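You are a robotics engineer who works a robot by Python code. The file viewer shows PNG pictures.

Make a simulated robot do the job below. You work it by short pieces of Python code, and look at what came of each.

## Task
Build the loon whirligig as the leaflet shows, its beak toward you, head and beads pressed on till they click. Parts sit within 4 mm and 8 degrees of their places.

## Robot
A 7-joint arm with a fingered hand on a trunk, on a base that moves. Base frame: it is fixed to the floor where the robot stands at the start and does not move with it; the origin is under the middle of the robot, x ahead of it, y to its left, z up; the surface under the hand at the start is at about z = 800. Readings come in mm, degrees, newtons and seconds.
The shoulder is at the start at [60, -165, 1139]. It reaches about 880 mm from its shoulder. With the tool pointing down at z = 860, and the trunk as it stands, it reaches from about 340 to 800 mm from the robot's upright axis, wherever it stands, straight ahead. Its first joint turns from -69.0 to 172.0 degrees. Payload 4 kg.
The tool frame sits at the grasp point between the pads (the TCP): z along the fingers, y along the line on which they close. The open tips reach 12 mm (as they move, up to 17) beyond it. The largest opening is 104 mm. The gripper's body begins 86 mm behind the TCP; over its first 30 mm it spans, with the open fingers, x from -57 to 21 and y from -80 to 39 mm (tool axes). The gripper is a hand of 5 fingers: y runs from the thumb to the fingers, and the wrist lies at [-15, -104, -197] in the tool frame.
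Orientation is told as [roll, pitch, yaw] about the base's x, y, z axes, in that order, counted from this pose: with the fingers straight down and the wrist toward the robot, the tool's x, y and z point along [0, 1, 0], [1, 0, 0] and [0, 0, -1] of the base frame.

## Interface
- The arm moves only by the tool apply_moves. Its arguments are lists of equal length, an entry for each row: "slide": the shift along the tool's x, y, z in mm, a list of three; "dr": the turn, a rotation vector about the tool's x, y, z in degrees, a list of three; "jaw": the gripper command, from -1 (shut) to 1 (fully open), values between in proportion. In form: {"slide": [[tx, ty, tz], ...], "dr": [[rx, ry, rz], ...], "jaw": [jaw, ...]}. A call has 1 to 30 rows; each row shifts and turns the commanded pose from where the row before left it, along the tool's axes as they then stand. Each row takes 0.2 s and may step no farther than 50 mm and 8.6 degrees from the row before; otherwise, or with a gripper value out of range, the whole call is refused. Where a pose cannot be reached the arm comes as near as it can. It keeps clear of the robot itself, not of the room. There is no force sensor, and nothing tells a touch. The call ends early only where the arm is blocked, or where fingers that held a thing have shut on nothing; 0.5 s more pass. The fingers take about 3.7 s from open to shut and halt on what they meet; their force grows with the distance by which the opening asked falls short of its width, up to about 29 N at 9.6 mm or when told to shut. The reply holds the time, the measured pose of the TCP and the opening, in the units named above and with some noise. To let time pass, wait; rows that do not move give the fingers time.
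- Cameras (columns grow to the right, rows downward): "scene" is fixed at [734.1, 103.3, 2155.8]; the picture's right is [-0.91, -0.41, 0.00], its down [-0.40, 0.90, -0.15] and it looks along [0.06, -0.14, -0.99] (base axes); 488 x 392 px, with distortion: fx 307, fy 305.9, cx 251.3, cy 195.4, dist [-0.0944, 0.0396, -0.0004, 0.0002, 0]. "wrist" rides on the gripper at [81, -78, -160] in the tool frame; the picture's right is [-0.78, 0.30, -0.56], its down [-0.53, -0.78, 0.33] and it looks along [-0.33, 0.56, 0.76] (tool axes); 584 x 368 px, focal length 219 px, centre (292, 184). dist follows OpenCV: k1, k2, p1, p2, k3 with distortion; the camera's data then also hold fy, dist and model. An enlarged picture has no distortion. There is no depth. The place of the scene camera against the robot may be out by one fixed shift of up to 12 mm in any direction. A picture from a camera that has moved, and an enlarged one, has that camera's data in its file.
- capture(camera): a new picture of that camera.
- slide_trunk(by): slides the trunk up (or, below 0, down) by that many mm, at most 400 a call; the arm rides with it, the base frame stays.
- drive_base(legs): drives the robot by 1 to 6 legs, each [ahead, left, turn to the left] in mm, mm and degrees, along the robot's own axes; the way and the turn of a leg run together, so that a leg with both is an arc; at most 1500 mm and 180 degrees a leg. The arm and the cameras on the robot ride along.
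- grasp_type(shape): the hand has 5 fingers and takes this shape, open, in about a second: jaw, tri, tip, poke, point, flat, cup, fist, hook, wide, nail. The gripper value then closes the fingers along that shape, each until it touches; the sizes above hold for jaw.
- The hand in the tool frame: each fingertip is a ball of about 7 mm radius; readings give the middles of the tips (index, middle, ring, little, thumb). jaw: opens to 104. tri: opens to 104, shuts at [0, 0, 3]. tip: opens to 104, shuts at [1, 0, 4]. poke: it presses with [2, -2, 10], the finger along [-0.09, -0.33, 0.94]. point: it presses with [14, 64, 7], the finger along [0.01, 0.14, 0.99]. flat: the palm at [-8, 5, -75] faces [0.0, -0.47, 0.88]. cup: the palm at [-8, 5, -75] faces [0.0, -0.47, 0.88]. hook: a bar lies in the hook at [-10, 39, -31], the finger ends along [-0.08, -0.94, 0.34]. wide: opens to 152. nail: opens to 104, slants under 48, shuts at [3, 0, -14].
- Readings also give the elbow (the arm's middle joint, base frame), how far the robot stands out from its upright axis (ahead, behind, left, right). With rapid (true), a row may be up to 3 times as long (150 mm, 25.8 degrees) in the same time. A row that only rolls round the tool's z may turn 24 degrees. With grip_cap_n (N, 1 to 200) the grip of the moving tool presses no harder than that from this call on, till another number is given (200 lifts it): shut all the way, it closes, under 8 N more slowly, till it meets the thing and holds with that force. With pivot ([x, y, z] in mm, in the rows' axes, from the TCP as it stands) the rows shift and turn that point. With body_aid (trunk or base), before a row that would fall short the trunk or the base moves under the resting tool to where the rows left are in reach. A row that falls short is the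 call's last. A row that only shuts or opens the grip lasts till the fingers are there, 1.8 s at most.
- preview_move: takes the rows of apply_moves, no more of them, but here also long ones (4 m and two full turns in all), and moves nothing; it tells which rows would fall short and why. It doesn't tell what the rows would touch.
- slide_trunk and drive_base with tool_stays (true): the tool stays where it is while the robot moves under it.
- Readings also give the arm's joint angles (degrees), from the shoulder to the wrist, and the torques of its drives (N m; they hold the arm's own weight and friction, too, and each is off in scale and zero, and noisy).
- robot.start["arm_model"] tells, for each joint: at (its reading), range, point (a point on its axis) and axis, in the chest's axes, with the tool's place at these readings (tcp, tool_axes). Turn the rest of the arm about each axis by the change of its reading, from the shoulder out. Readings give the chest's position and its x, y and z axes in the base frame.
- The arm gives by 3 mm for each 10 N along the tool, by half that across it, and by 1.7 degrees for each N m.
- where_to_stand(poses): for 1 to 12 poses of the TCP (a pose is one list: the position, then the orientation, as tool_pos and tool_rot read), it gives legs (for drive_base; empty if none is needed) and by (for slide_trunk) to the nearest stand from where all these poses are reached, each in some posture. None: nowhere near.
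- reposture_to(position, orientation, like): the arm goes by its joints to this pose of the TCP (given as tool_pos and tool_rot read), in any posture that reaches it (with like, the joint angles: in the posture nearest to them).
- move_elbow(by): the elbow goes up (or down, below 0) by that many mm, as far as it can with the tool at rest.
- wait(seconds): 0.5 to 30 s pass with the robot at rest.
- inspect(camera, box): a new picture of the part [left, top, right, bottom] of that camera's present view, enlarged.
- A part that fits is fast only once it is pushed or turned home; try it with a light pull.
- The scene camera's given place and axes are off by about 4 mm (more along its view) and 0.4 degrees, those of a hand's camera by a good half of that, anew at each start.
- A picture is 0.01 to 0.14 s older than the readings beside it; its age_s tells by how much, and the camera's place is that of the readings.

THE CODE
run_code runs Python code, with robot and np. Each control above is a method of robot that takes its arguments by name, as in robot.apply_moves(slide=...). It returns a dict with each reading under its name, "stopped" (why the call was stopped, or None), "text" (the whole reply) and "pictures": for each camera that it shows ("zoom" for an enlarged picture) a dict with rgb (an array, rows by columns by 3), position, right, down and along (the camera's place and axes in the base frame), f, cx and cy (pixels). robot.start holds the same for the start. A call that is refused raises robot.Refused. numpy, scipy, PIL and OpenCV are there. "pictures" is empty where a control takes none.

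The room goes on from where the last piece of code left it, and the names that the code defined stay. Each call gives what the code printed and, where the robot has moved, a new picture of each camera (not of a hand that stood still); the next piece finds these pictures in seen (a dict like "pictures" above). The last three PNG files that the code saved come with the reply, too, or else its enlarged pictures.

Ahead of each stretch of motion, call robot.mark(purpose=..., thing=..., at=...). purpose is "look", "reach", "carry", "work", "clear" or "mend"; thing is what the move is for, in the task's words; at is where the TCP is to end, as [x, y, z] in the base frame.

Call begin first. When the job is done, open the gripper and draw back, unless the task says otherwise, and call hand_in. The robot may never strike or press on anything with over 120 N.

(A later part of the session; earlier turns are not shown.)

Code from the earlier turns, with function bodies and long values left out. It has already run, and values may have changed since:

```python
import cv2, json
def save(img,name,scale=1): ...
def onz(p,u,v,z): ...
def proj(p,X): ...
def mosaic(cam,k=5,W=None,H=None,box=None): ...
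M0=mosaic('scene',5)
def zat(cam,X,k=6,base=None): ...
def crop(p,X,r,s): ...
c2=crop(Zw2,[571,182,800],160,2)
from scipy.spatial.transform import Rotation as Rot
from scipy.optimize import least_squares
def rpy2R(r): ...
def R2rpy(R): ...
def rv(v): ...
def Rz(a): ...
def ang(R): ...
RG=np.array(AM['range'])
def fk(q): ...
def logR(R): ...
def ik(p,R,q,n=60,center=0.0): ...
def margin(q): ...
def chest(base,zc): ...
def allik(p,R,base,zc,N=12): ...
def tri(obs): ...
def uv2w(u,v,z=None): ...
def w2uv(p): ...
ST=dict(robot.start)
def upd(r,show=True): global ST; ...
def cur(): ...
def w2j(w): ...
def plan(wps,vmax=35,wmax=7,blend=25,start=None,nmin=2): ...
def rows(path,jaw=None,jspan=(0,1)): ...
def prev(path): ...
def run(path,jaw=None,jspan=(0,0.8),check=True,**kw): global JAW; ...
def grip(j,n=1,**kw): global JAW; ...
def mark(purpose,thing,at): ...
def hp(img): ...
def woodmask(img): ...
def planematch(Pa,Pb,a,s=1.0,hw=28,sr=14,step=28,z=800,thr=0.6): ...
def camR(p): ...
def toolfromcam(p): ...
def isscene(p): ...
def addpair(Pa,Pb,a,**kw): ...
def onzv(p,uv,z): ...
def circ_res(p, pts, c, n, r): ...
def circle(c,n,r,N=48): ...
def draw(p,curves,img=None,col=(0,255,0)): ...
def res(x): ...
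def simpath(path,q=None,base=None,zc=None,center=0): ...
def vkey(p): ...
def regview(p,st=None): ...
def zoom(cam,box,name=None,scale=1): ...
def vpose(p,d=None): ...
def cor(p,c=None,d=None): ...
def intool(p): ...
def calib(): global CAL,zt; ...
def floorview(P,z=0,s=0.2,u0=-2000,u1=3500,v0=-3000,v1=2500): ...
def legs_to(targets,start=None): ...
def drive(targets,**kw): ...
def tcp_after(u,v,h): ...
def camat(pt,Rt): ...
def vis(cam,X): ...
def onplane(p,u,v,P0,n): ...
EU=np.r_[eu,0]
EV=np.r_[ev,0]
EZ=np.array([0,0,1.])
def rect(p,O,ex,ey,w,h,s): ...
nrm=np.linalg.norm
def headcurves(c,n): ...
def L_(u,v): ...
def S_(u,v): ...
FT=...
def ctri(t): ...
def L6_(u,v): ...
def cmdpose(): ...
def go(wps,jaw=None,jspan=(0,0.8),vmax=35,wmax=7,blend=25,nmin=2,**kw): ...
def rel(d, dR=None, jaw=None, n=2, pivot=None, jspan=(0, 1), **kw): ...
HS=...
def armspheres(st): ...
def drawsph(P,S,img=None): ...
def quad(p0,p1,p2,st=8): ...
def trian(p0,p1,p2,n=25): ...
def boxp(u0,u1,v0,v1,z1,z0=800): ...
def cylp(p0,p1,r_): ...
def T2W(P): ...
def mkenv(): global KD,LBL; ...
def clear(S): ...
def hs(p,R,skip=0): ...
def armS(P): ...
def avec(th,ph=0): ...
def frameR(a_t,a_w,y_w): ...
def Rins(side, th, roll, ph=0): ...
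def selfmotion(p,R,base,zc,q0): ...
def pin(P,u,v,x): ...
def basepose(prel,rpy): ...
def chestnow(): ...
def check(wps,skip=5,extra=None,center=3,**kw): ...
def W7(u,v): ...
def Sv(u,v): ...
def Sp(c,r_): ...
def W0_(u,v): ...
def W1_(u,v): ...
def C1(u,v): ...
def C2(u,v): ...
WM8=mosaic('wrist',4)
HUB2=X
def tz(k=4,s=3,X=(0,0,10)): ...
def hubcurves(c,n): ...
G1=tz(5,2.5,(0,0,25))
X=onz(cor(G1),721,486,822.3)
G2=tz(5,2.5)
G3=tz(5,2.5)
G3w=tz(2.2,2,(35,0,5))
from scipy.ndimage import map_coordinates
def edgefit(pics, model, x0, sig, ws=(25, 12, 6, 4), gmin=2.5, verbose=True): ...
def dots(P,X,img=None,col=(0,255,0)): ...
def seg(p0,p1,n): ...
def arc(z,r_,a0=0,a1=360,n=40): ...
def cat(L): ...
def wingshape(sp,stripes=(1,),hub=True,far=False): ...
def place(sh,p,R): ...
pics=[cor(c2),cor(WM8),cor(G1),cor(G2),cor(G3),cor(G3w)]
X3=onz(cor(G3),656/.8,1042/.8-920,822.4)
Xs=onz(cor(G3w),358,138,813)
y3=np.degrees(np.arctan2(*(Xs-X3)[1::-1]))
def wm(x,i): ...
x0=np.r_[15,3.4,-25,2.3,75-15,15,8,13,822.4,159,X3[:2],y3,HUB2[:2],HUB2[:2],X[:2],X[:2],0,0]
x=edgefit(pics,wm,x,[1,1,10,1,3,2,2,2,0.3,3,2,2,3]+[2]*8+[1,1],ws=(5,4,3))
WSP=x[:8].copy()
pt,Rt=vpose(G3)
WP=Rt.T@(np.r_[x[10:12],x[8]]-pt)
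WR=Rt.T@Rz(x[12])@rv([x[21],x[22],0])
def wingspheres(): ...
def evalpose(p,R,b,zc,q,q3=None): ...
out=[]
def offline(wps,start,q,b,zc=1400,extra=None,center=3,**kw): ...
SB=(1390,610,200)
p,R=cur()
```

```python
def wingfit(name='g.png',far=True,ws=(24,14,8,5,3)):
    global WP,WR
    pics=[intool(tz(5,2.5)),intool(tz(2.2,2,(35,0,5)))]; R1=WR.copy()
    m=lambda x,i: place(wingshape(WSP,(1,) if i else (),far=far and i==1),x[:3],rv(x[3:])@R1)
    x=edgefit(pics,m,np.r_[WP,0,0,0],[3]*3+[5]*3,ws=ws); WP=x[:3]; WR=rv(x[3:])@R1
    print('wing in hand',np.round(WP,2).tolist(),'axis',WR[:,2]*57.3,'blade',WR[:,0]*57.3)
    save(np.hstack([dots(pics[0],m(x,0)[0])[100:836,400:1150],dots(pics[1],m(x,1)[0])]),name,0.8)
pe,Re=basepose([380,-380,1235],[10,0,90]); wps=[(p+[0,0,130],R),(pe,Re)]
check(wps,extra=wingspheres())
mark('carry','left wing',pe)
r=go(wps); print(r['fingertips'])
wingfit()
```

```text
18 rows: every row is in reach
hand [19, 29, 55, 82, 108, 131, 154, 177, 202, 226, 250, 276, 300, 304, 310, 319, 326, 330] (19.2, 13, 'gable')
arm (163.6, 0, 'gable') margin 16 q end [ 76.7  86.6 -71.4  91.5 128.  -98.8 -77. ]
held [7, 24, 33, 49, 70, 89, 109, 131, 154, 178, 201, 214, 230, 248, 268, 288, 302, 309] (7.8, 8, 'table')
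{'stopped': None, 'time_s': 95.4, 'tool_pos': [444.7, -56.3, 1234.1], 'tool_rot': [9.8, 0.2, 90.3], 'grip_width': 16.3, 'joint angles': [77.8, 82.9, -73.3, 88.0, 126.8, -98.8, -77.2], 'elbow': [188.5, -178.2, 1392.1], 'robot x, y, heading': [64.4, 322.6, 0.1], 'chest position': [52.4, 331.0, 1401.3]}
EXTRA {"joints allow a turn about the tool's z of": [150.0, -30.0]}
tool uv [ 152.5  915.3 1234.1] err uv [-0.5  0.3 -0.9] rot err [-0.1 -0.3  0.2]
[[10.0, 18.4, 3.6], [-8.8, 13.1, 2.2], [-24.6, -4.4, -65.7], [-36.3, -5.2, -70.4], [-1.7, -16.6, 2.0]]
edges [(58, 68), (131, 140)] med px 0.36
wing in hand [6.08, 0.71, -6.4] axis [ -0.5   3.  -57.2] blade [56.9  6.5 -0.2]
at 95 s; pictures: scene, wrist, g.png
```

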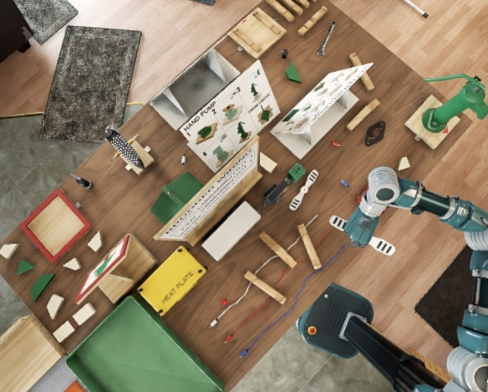

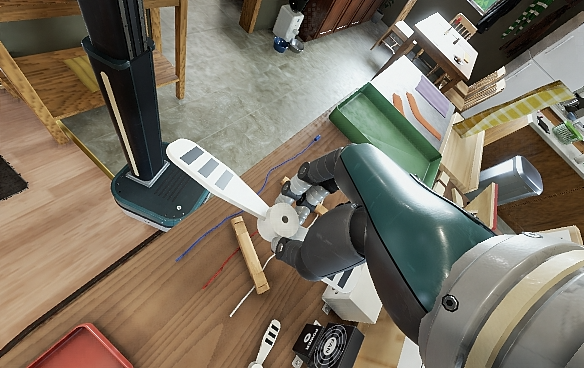

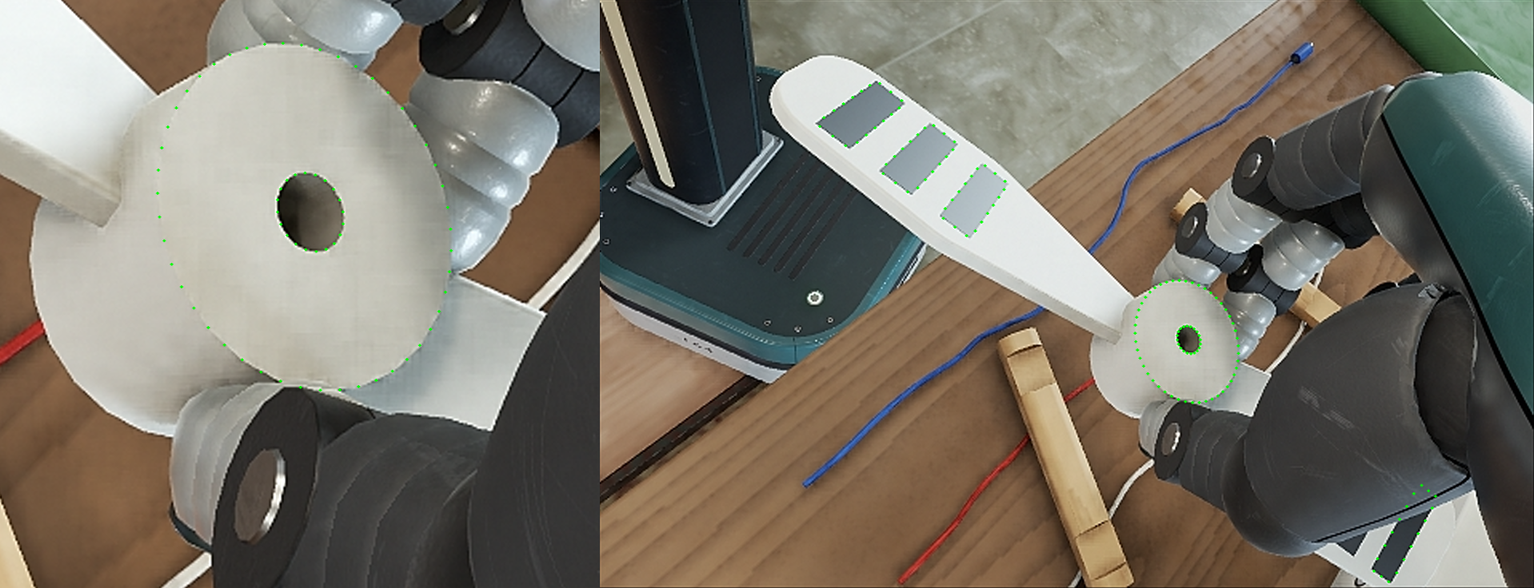

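```python
r=grip(-1,grip_cap_n=10)
wingfit(far=False)
r=upd(robot.wait(seconds=3)); print(r['fingertips'])
wingfit(far=False)
```

```text
{'stopped': None, 'time_s': 96.1, 'tool_pos': [444.7, -56.1, 1233.7], 'tool_rot': [9.9, 0.1, 90.3], 'grip_width': 19.8, 'joint angles': [77.7, 82.9, -73.3, 88.0, 126.8, -98.8, -77.1], 'elbow': [188.3, -177.3, 1394.7], 'robot x, y, heading': [64.4, 322.6, 0.1], 'chest position': [52.4, 331.0, 1401.3]}
EXTRA {"joints allow a turn about the tool's z of": [150.0, -30.0]}
[[9.5, 18.6, 4.6], [-8.8, 13.1, 2.2], [-24.6, -4.4, -65.7], [-36.3, -5.2, -70.4], [-0.3, -18.4, 1.2]]
edges [(61, 68), (98, 122)] med px 0.45
wing in hand [6.49, 0.9, -6.88] axis [ -0.5   3.  -57.2] blade [56.9  6.5 -0.2]
{'stopped': None, 'time_s': 99.1, 'tool_pos': [444.8, -56.0, 1233.7], 'tool_rot': [9.9, 0.1, 90.3], 'grip_width': 18.9, 'joint angles': [77.7, 82.9, -73.3, 88.0, 126.8, -98.8, -77.1], 'elbow': [188.3, -177.3, 1394.7], 'robot x, y, heading': [64.4, 322.6, 0.1], 'chest position': [52.4, 331.0, 1401.3]}
[[9.2, 18.2, 3.8], [-8.8, 13.1, 2.2], [-24.6, -4.4, -65.7], [-36.3, -5.2, -70.4], [0.0, -19.2, 3.0]]
edges [(60, 68), (102, 122)] med px 0.44
wing in hand [6.47, -0.63, -6.52] axis [  0.7   1.7 -57.3] blade [56.6  8.6  1. ]
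at 99 s; pictures: scene, wrist, g.png
```

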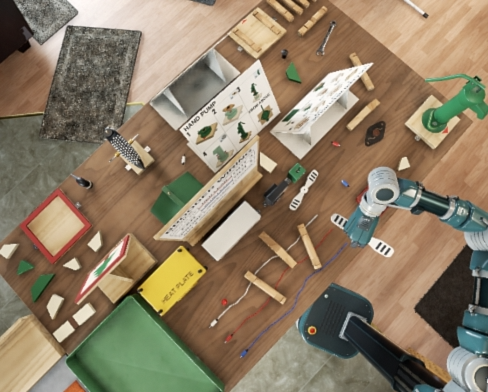

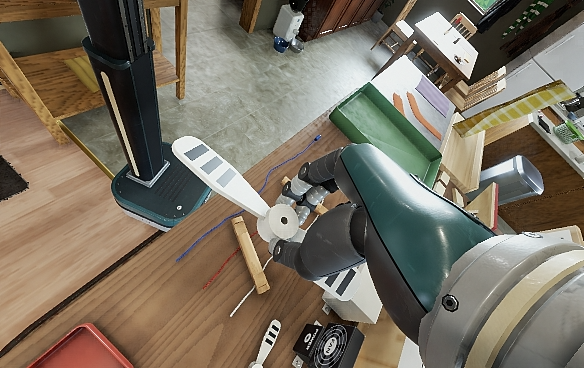

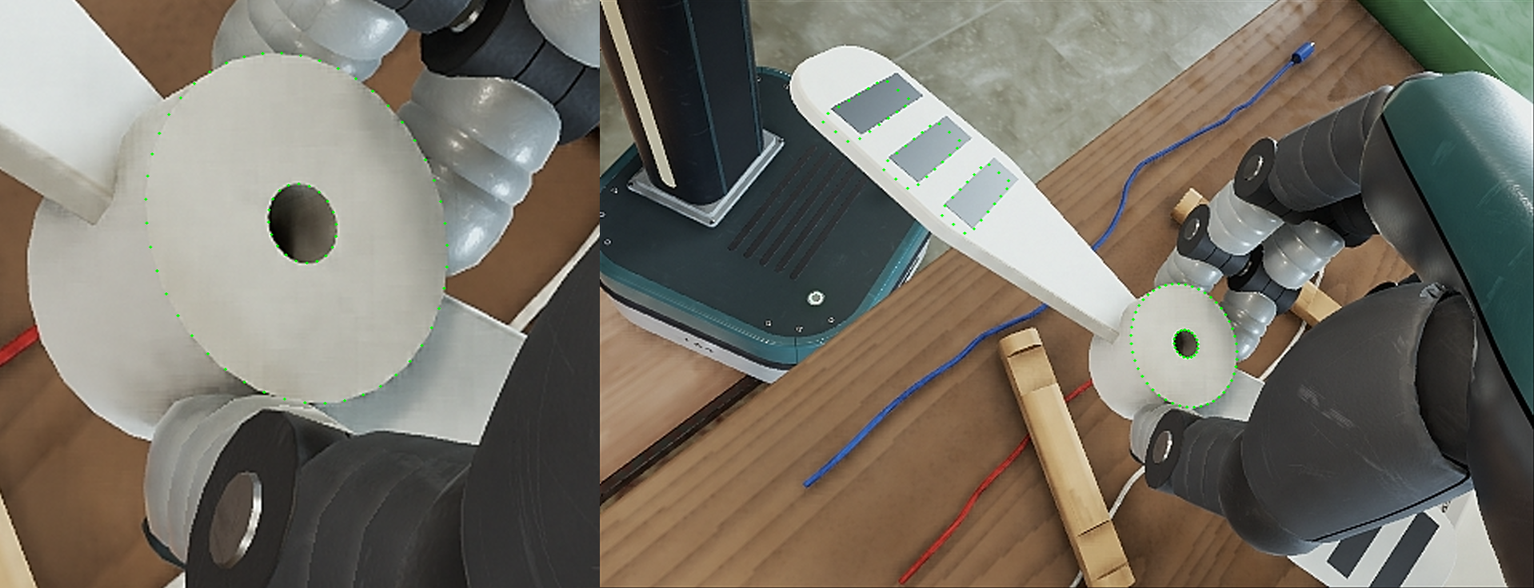

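```python
WR=Rz(3)@WR; wingfit(far=False,ws=(30,20,14,8,5,3)); Pa=tz(5,2.5)
r=upd(robot.wait(seconds=5)); print(r['fingertips'])
wingfit(far=False); Pb=tz(5,2.5)
save(np.clip(128+2*(Pb['rgb'].astype(int)-Pa['rgb']),0,255),'d.png',0.7)
```

```text
edges [(61, 68), (119, 122)] med px 0.37
wing in hand [6.3, -0.46, -6.17] axis [  0.9   1.1 -57.3] blade [56.3 10.7  1.1]
{'stopped': None, 'time_s': 104.1, 'tool_pos': [444.8, -56.0, 1233.7], 'tool_rot': [9.9, 0.1, 90.3], 'grip_width': 19.1, 'joint angles': [77.7, 82.9, -73.3, 88.0, 126.8, -98.8, -77.1], 'elbow': [188.3, -177.3, 1394.7], 'robot x, y, heading': [64.4, 322.6, 0.1], 'chest position': [52.4, 331.0, 1401.3]}
[[9.2, 18.2, 3.8], [-8.8, 13.1, 2.2], [-24.6, -4.4, -65.7], [-36.3, -5.2, -70.4], [0.0, -19.2, 3.0]]
edges [(64, 68), (117, 122)] med px 0.34
wing in hand [6.0, -0.25, -6.09] axis [  1.5   1.2 -57.3] blade [56.2 11.3  1.7]
at 104 s; pictures: scene, wrist, g.png, d.png
```

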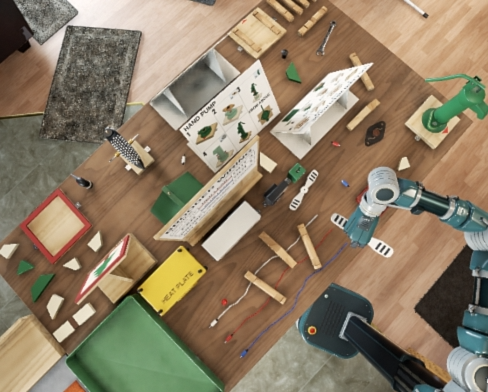

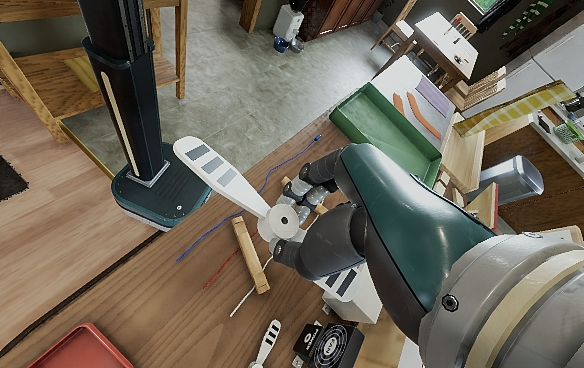

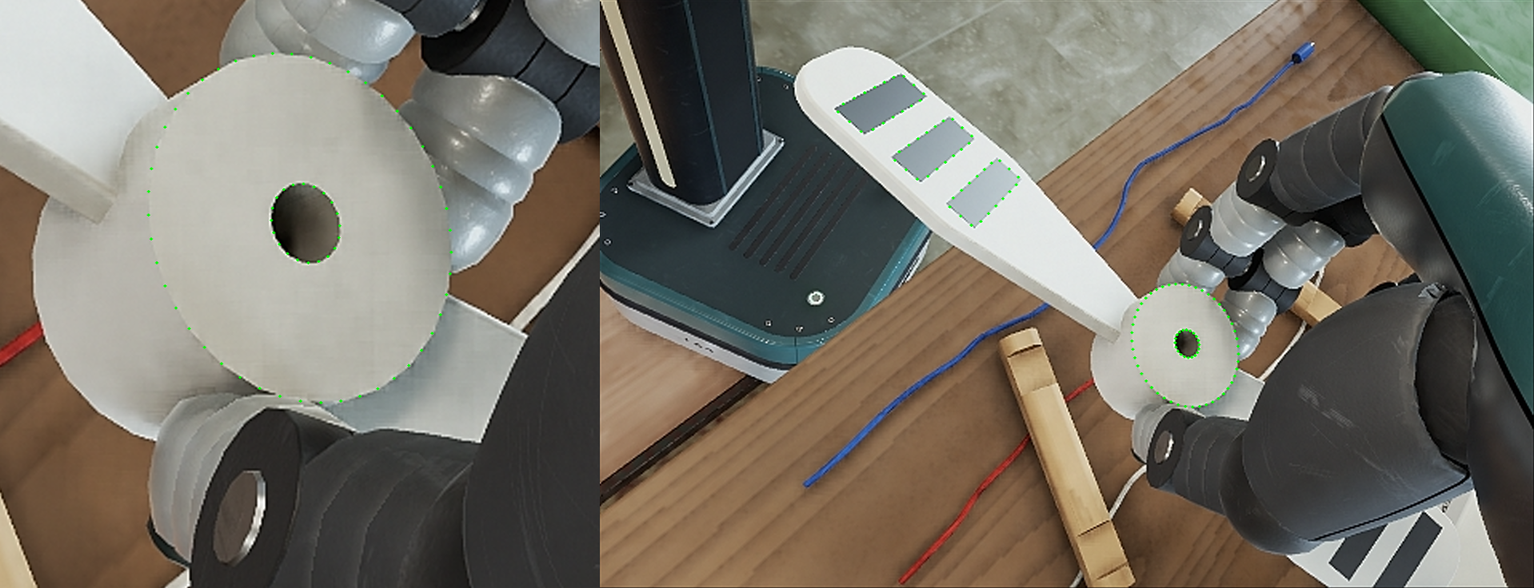

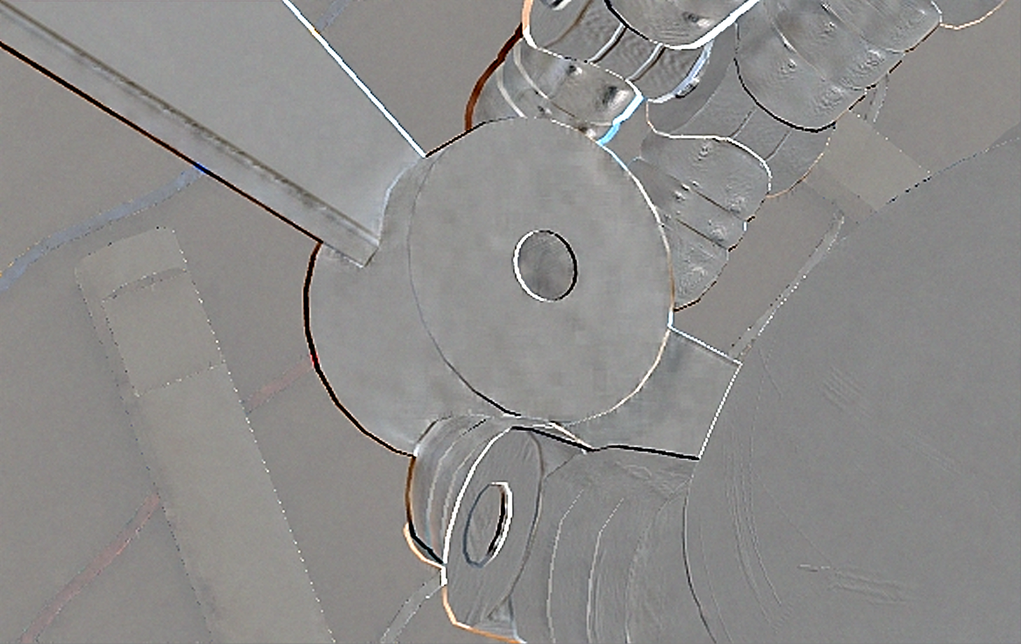

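```python
m0=cor(M0); zz=[w2uv(onplane(m0,1650+a_/1.3,50+b_/1.3,uv2w(0,148,0),EV)) for a_,b_ in ((1272,658),(1207,622),(1120,585),(1205,735))]; print(zz)
assert max(z_[2] for z_ in zz)<1185
mark('carry','left wing',tcp_after(*SB))
r=drive([(-440,0,0),(0,-430,90),(1190,-430,90),(1610,0,190),SB]); print(r['fingertips'],ST['chest axes'])
wingfit(far=False)
WM9=mosaic('wrist',4); addpair(WM9,M0,(500,1800,-1200,300)); save(WM9['rgb'],'w.png',0.7)
```

```text
[array([ 146.8,  148. , 1142.2]), array([ 184. ,  148. , 1134.3]), array([ 230.,  148., 1118.]), array([ 131. ,  148. , 1076.4])]
[[-491.3, -1034.8, -0.1], [-227.1, -644.5, 90.0], [-408.4, -1117.7, 0.0], [-282.9, -623.6, 100.0], [-170.7, -626.4, 10.0]]
{'stopped': None, 'time_s': 133.9, 'tool_pos': [1032.0, -549.6, 1232.8], 'tool_rot': [10.0, -0.1, -70.4], 'grip_width': 19.6, 'joint angles': [78.2, 84.6, -72.7, 92.2, 127.3, -97.8, -74.7], 'elbow': [1249.3, -346.7, 1395.6], 'robot x, y, heading': [1523.8, -778.1, -160.5], 'chest position': [1518.6, -775.3, 1400.3]}
EXTRA {'cut short': 'leg 2, 4'}
base uv [1413.8  607.7 -160.5] tool uv [ 873.5  653.5 1232.8]
[[9.2, 18.2, 3.8], [-8.8, 13.1, 2.2], [-24.6, -4.4, -65.7], [-36.3, -5.2, -70.4], [0.0, -19.2, 3.0]] [[-0.9418, -0.3363, -0.0014], [0.3362, -0.9418, 0.005], [-0.003, 0.0042, 1.0]]
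edges [(66, 68), (120, 122)] med px 0.32
wing in hand [6.01, -0.13, -6.24] axis [  0.9   2.  -57.3] blade [56.1 11.6  1.3]
matches 5 [-4.8 -0.2  0. ]
at 134 s; pictures: scene, wrist, g.png, w.png
```

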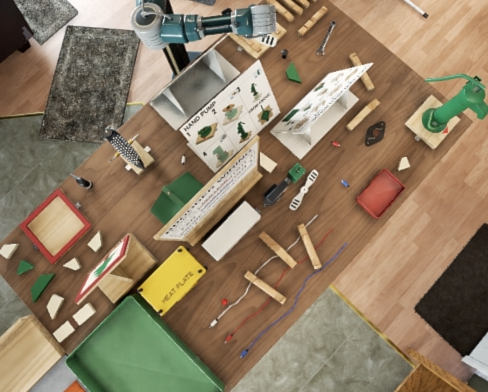

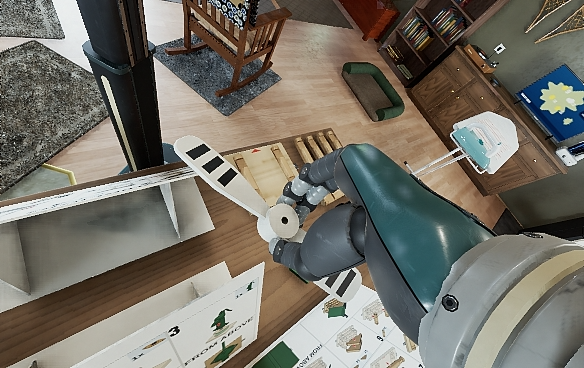

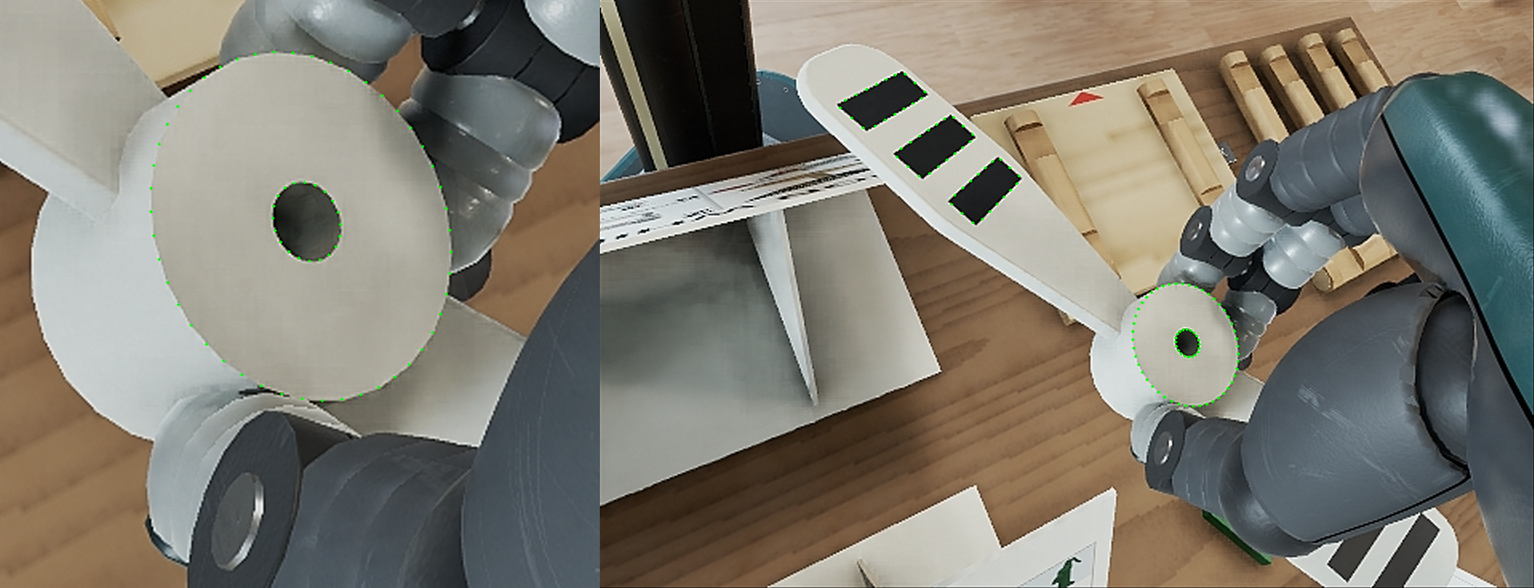

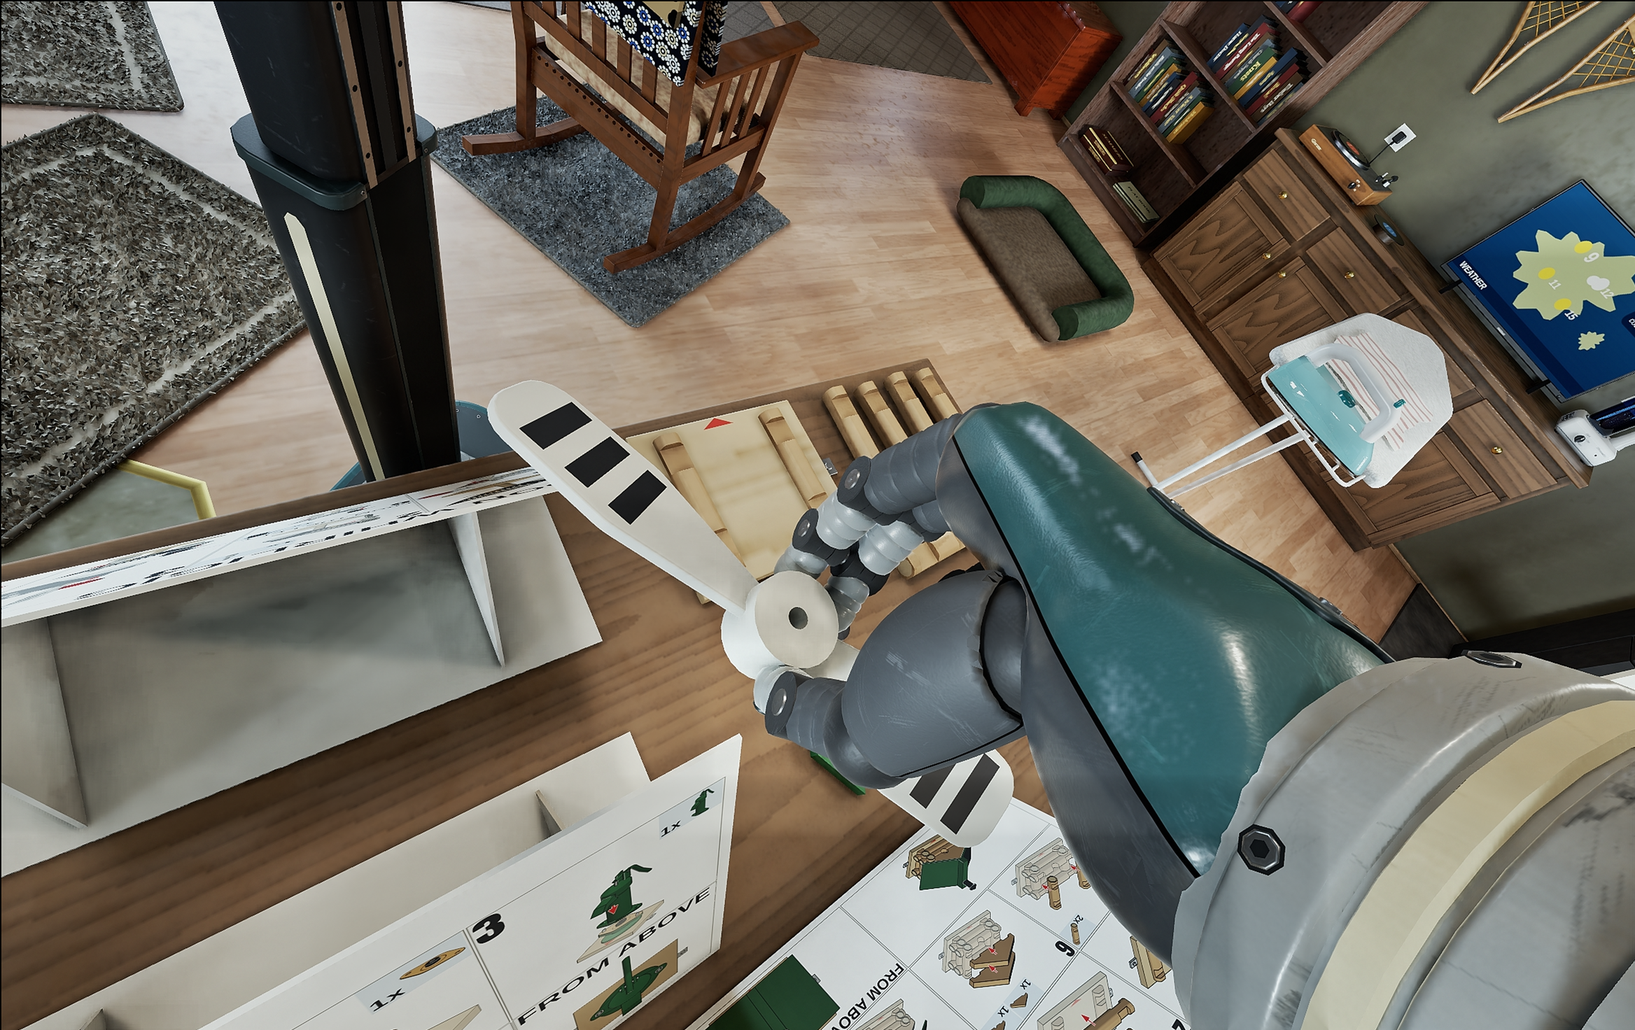

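```python
FT['axL'].append(W7(491,955)); 
AXL=w2uv(ctri(FT['axL'])[0]); print(AXL,ctri(FT['axL'])[1], w2uv(ctri(FT['spL'])[0]), w2uv(ctri(FT['axR'])[0]))
FT['axL'].pop()
def objpose(side,roll,C,Pt,nt):
    R=frameR(-nt,EV*side,-(np.cos(np.radians(roll))*EU+np.sin(np.radians(roll))*EZ)); return C-R@Pt,R
for ro in range(150,181,5):
    pf,Rf=objpose(1,ro,uv2w(1019,1143,960.5),WP,WR[:,2]); print(ro,clear(hs(pf,Rf,5)),clear(hs(pf+EV*43,Rf,5)))
from scipy.optimize import minimize
def optpath(s0,s1,mids,extra=None,iters=1500,cap=32,lam=0.02):
    def unpack(x): return [(m[0]+x[6*i:6*i+3]*10,rv(x[6*i+3:6*i+6]*4)@m[1]) for i,m in enumerate(mids)]
    def cost(x):
        w=[s0]+unpack(x)+[s1]; S=[]; Ln=0
        for (pa,Ra),(pb,Rb) in zip(w[:-1],w[1:]):
            a_=ang(Rb@Ra.T); t=np.linspace(0,1,9)[1:]; Rs=Rot.from_rotvec(np.radians(t[:,None]*a_)).as_matrix()@Ra; Ln+=nrm(pb-pa)+3*nrm(a_)
            Hh=HS if extra is None else np.vstack([HS,extra])
            S.append(np.concatenate([(pa+t[:,None]*(pb-pa))[:,None]+np.einsum('tij,nj->tni',Rs,Hh[:,:3]),np.tile(Hh[None,:,3:],(8,1,1))],2).reshape(-1,4))
        S=np.vstack(S); d=KD.query(S[:,:3],distance_upper_bound=120)[0]-S[:,3]
        return np.sum(np.maximum(cap-d,0)**3)/300+lam*Ln
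    s=minimize(cost,np.zeros(6*len(mids)),method='Powell',options=dict(maxfev=iters)); return unpack(s.x)
pf,Rf=objpose(1,160,uv2w(1019,1143,960.5),WP,WR[:,2])
mids=optpath(cur(),(pf,Rf),[(uv2w(990,1080,1110),rv(-EU*40)@Rf),(uv2w(1005,1135,985),rv(-EU*12)@Rf)],wingspheres())
for m in mids: print(w2uv(m[0]),Rz(20)@ang(m[1]@Rf.T))
check(mids+[(pf,Rf)],extra=wingspheres())
```

```text
[1018.9 1172.5  960.9] [0.5 0.7 0.8 0.5] [1019.4 1207.5  961.2] [1019.4 1335.8  960.6]
150 (24.5, 22, 'pleaf') (19.8, 13, 'axle')
155 (27.0, 22, 'pleaf') (19.9, 13, 'axle')
160 (24.7, 22, 'pleaf') (19.9, 13, 'axle')
165 (20.3, 22, 'pleaf') (19.9, 13, 'axle')
170 (16.7, 22, 'pleaf') (19.9, 13, 'axle')
175 (14.0, 22, 'pleaf') (19.8, 13, 'axle')
180 (12.1, 22, 'pleaf') (19.9, 13, 'axle')
[ 618.   903.2 1744. ] [-78.5  26.1 -23.1]
[ 992.5 1054.   969.8] [-6.2  7.3 12.9]
Traceback (most recent call last):
  File "code48", line 24, in <module>
    check(mids+[(pf,Rf)],extra=wingspheres())
    ~~~~~^^^^^^^^^^^^^^^^^^^^^^^^^^^^^^^^^^^^
  File "code35", line 8, in check
    path=plan(wps,start=cmdpose(),**kw); prev(path); q=np.array(ST['joint angles'],float); c,Rc=chestnow(); o=[]
                                         ~~~~^^^^^^
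  File "code11", line 45, in prev
    rw=rows(path); print(len(rw['jaw']),'rows:',robot.preview_move(**rw)['text'].split('\n')[0])
                                                ~~~~~~~~~~~~~~~~~~^^^^^^
Refused: slide must be a list of 1 to 30 entries
at 134 s; pictures: scene, wrist
```

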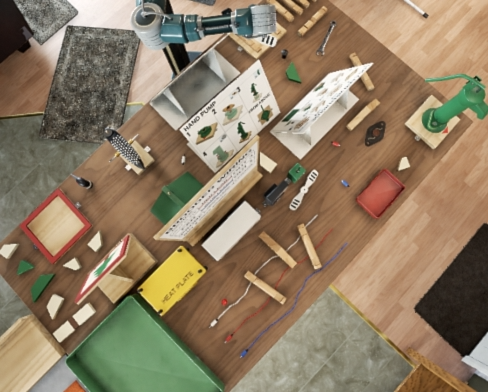

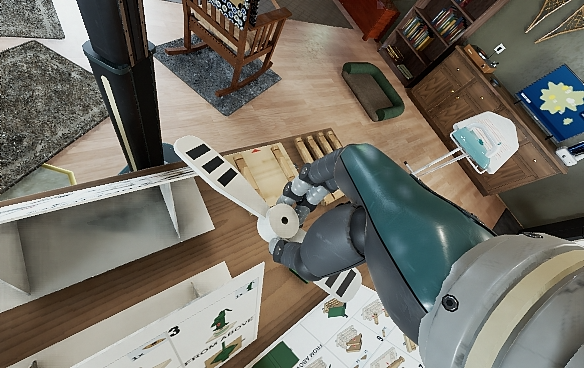

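```python
def optpath(s0,s1,mids,extra=None,cap=34,reg=0.6,skip=0):
    def unpack(x): return [(m[0]+x[6*i:6*i+3]*10,rv(x[6*i+3:6*i+6]*4)@m[1]) for i,m in enumerate(mids)]
    Hh=HS[skip:] if extra is None else np.vstack([HS[skip:],extra]); n=14
    def res(x):
        w=[s0]+unpack(x)+[s1]; S=[]
        for (pa,Ra),(pb,Rb) in zip(w[:-1],w[1:]):
            a_=ang(Rb@Ra.T); t=np.linspace(0,1,n+1)[1:]; Rs=Rot.from_rotvec(np.radians(t[:,None]*a_)).as_matrix()@Ra
            S.append(np.concatenate([(pa+t[:,None]*(pb-pa))[:,None]+np.einsum('tij,nj->tni',Rs,Hh[:,:3]),np.tile(Hh[None,:,3:],(n,1,1))],2).reshape(-1,4))
        S=np.vstack(S); d=np.minimum(KD.query(S[:,:3],distance_upper_bound=100)[0],100)-S[:,3]
        return np.r_[np.maximum(cap-d,0)**2/15,reg*x]
    return unpack(least_squares(res,np.zeros(6*len(mids)),bounds=(-8,8),max_nfev=30).x)
pf,Rf=objpose(1,155,uv2w(1019.2,1143,961),WP,WR[:,2])
mids=optpath(cur(),(pf,Rf),[(uv2w(985,1070,1120),rv(-EU*40)@Rf),(uv2w(1005,1130,990),rv(-EU*12)@Rf)],wingspheres())
for m in mids: print(w2uv(m[0]),Rz(20)@ang(m[1]@Rf.T))
check(mids+[(pf,Rf)],extra=wingspheres())
```

```text
[ 911.3 1060.8 1107.7] [-71.1 -16.5  29.9]
[ 957.3 1027.4  963.8] [-6.6 -5.9 28.4]
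28 rows: every row is in reach
hand [171, 164, 155, 145, 135, 125, 116, 106, 96, 87, 78, 68, 59, 50, 40, 34, 34, 33, 26, 27, 25, 27, 36, 30, 31, 32, 28, 27] (25.5, 22, 'pleaf')
arm (27.3, 0, 'leaf') margin 6 q end [  22.4   73.8 -104.5   59.1   82.8  -80.4  -86.3]
held [139, 132, 121, 110, 98, 87, 75, 64, 54, 45, 37, 32, 29, 28, 34, 44, 54, 63, 69, 65, 56, 43, 37, 46, 62, 35, 15, 6] (6.2, 4, 'axle')
at 134 s; pictures: scene, wrist
```

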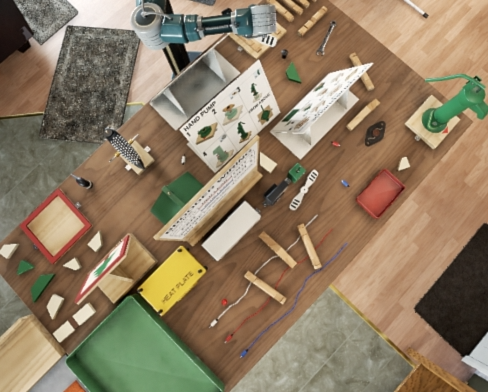

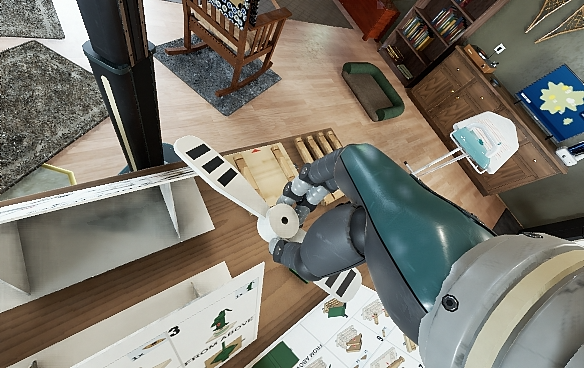

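```python
def check(wps,skip=5,extra=None,center=3,**kw):
    path=plan(wps,start=cmdpose(),**kw); prev(path); q=np.array(ST['joint angles'],float); c,Rc=chestnow(); o=[]
    for p,R in path[1:]:
        q,e=ik(Rc.T@(p-c),Rc.T@R,q,center=center,n=12); P=c+fk(q)[2]@Rc.T
        o.append((clear(hs(p,R,skip)),clear(armS(P)),(round(margin(q)),int(np.argmin(np.minimum(q-RG[:,0],RG[:,1]-q)))+1,len(o)),clear(np.c_[p+extra[:,:3]@R.T,extra[:,3]]) if extra is not None else (999,)))
    print('hand',[int(x[0][0]) for x in o],min(x[0] for x in o)); print('arm',min(x[1] for x in o),'margin,joint,row',min(x[2] for x in o),'q end',q)
    if extra is not None: print('held',[int(x[3][0]) for x in o],min(x[3] for x in o))
for cap,reg in ((28,1.0),(30,1.5)):
    mids2=optpath(cur(),(pf,Rf),[(uv2w(950,1040,1090),rv(-EU*50)@Rf),(uv2w(995,1120,975),rv(-EU*12)@Rf)],wingspheres()-[0,0,0,12],cap=cap,reg=reg,skip=5)
    for m in mids2: print(w2uv(m[0]),Rz(20)@ang(m[1]@Rf.T))
    check(mids2+[(pf,Rf)],extra=wingspheres(),blend=18)
```

```text
[ 936.1 1044.4 1105.9] [-56.6  -1.4   5.5]
[ 963.7 1102.9  960.1] [-12.8  11.6  22.3]
25 rows: every row is in reach
hand [171, 164, 155, 145, 135, 126, 116, 107, 98, 89, 81, 74, 64, 45, 31, 27, 22, 29, 23, 28, 27, 25, 25, 26, 27] (22.6, 4, 'leaf')
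arm (26.9, 0, 'pleaf') margin,joint,row (9, 6, 5) q end [  24.7   73.6 -107.9   59.1   84.   -79.7  -86.2]
held [138, 130, 117, 103, 89, 76, 62, 49, 37, 26, 17, 12, 14, 26, 40, 53, 66, 79, 61, 45, 36, 27, 18, 9, 6] (6.2, 4, 'axle')
[ 936.3 1039.2 1106.7] [-56.7  -0.1   7.5]
[ 958.2 1098.9  963. ] [-11.5   9.3  24.6]
25 rows: every row is in reach
hand [171, 164, 155, 145, 135, 126, 116, 107, 98, 90, 82, 74, 60, 42, 31, 27, 23, 29, 23, 28, 28, 27, 26, 26, 27] (23.4, 4, 'leaf')
arm (27.2, 0, 'pleaf') margin,joint,row (10, 6, 4) q end [  24.6   73.6 -107.8   59.1   84.   -79.7  -86.2]
held [138, 130, 117, 103, 90, 76, 63, 50, 38, 27, 18, 13, 15, 26, 40, 53, 66, 78, 67, 52, 41, 30, 19, 10, 6] (6.2, 4, 'axle')
at 134 s; pictures: scene, wrist
```

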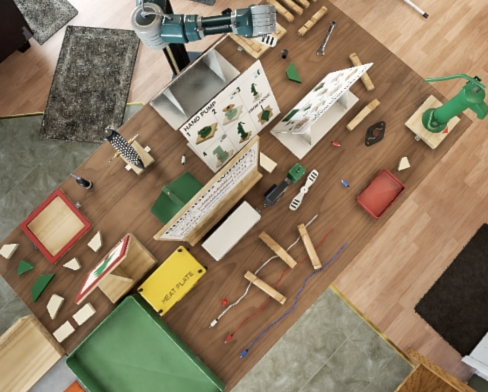

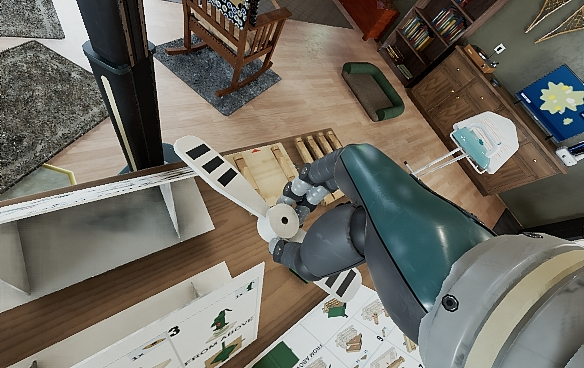

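```python
m1_=(uv2w(936,1065,1125),mids2[0][1]); m2_=(uv2w(961,1104,962),mids2[1][1])
def lerp(a,b,t): return a[0]+(b[0]-a[0])*t,rv(ang(b[1]@a[1].T)*t)@a[1]
mm=lerp(m1_,m2_,0.5)
check([m1_,mm],extra=wingspheres(),blend=18)
mark('carry','left wing',pf+EV*43)
r=go([m1_,mm],blend=18)
check([m2_,(pf,Rf)],extra=wingspheres(),blend=10,vmax=16,wmax=4,center=0)
Z=mosaic('scene',4,box=[90,30,260,170]); save(drawsph(cor(Z),armspheres(ST)),'z.png')
```

```text
18 rows: every row is in reach
hand [172, 166, 159, 151, 143, 135, 128, 120, 113, 106, 99, 93, 84, 65, 43, 31, 28, 25] (25.2, 2, 'leaf')
arm (133.7, 0, 'pleaf') margin,joint,row (9, 6, 4) q end [  41.8  107.5  -98.3   97.8   74.5  -72.2 -107.4]
held [139, 132, 121, 110, 98, 87, 76, 65, 54, 44, 35, 28, 22, 16, 24, 39, 49, 54] (16.5, 0, 'pleaf')
{'stopped': None, 'time_s': 138.7, 'tool_pos': [1250.1, -171.2, 1044.0], 'tool_rot': [51.4, 28.4, -23.1], 'grip_width': 19.6, 'joint angles': [56.9, 106.1, -107.3, 96.1, 71.4, -78.8, -109.0], 'elbow': [1361.5, -310.4, 1435.9], 'robot x, y, heading': [1523.8, -778.4, -160.5], 'chest position': [1520.4, -775.5, 1399.2]}
EXTRA {"joints allow a turn about the tool's z of": [110.0, -100.0]}
tool uv [ 948.5 1083.8 1044. ] err uv [-0.  -0.7  0.5] rot err [-0.   0.2  0. ]
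16 rows: every row is in reach
hand [24, 21, 22, 27, 26, 27, 23, 26, 26, 26, 26, 27, 27, 26, 26, 27] (21.6, 4, 'leaf')
arm (25.9, 0, 'pleaf') margin,joint,row (22, 3, 9) q end [  35.9   72.  -125.1   59.1   90.5  -76.   -86.1]
held [57, 62, 70, 78, 71, 61, 52, 45, 40, 36, 30, 24, 19, 12, 7, 6] (6.2, 4, 'axle')
at 139 s; pictures: scene, wrist, z.png
```

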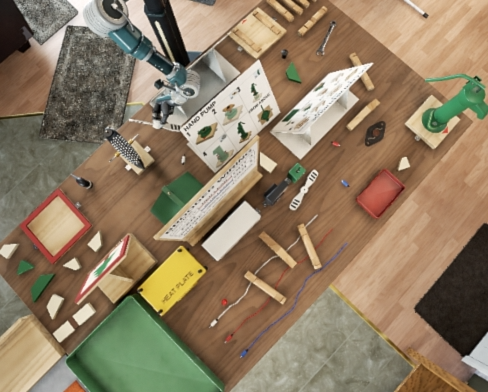

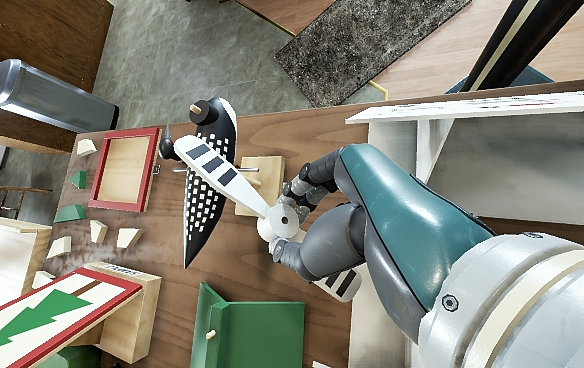

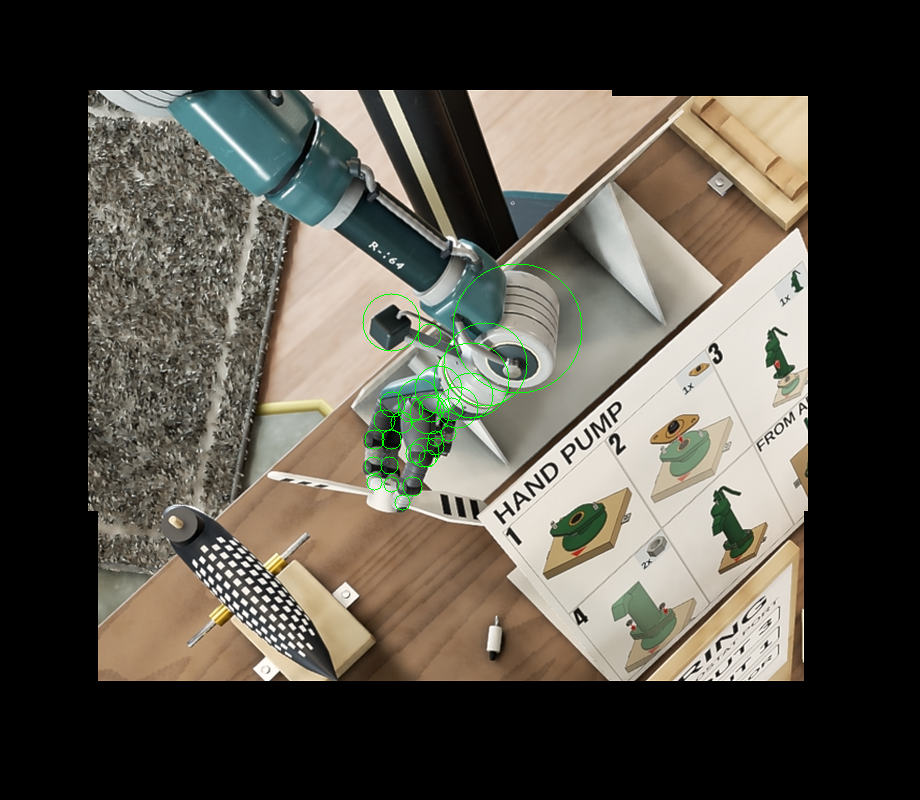

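```python
def big(z,s):
    q=dict(z); h,w=z['rgb'].shape[:2]; q['rgb']=cv2.warpAffine(z['rgb'],np.array([[s,0,0],[0,s,0]],float),(int(w*s),int(h*s)),flags=cv2.INTER_CUBIC); q['f']=z['f']*s; q['cx']=z['cx']*s; q['cy']=z['cy']*s; return q
A10=big(zat('wrist',uv2w(1019,1200,960),6),2.5)
r=go([m2_,(pf,Rf)],blend=10,vmax=16,wmax=4)
wingfit(far=False)
def axlecurves(side=1,d=(0,0,0)):
    c=uv2w(1019.2,1254.2,960.9)+Rz(-20)@np.array(d,float); return [circle(c-side*EV*81.7,EV,2),circle(c-side*EV*80.2,EV,3),circle(c-side*EV*46.7,EV,3),circle(c-side*EV*46.7,EV,8)]
I1=tz(6,2.5,(6,0,22)); J1=crop(zat('scene',uv2w(1019,1175,960),6),uv2w(1019,1180,960),115,4)
pt,Rt=vpose(I1); hc=hubcurves(pt+Rt@WP,Rt@WR[:,2])
save(np.hstack([draw(cor(I1),axlecurves()+hc)[:,200:1200],draw(cor(J1),axlecurves()+hc)]),'i.png')
save(draw(cor(A10),axlecurves()),'a.png',0.7)
print('inner face',w2uv(pt+Rt@(WP-22*WR[:,2])),'axis',Rz(20)@Rt@WR[:,2]*57.3)
```

```text
{'stopped': None, 'time_s': 143.1, 'tool_pos': [1335.7, -132.7, 957.1], 'tool_rot': [89.9, 25.3, -22.1], 'grip_width': 19.6, 'joint angles': [35.0, 70.7, -122.9, 57.3, 89.9, -78.0, -86.8], 'elbow': [1244.2, -370.5, 1290.5], 'robot x, y, heading': [1523.8, -778.4, -160.5], 'chest position': [1519.5, -775.8, 1401.8]}
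EXTRA {"joints allow a turn about the tool's z of": [260.0, -50.0]}
tool uv [1015.6 1149.3  957.1] err uv [-1.4  0.   1.6] rot err [-0.1  0.3  0.2]
edges [(66, 68), (122, 122)] med px 0.34
wing in hand [5.98, -0.1, -6.26] axis [  0.8   2.  -57.3] blade [56.1 11.6  1.2]
inner face [1018.5 1164.5  962.3] axis [  0.1 -57.3  -0.1]
at 143 s; pictures: scene, wrist, g.png, i.png, a.png
```

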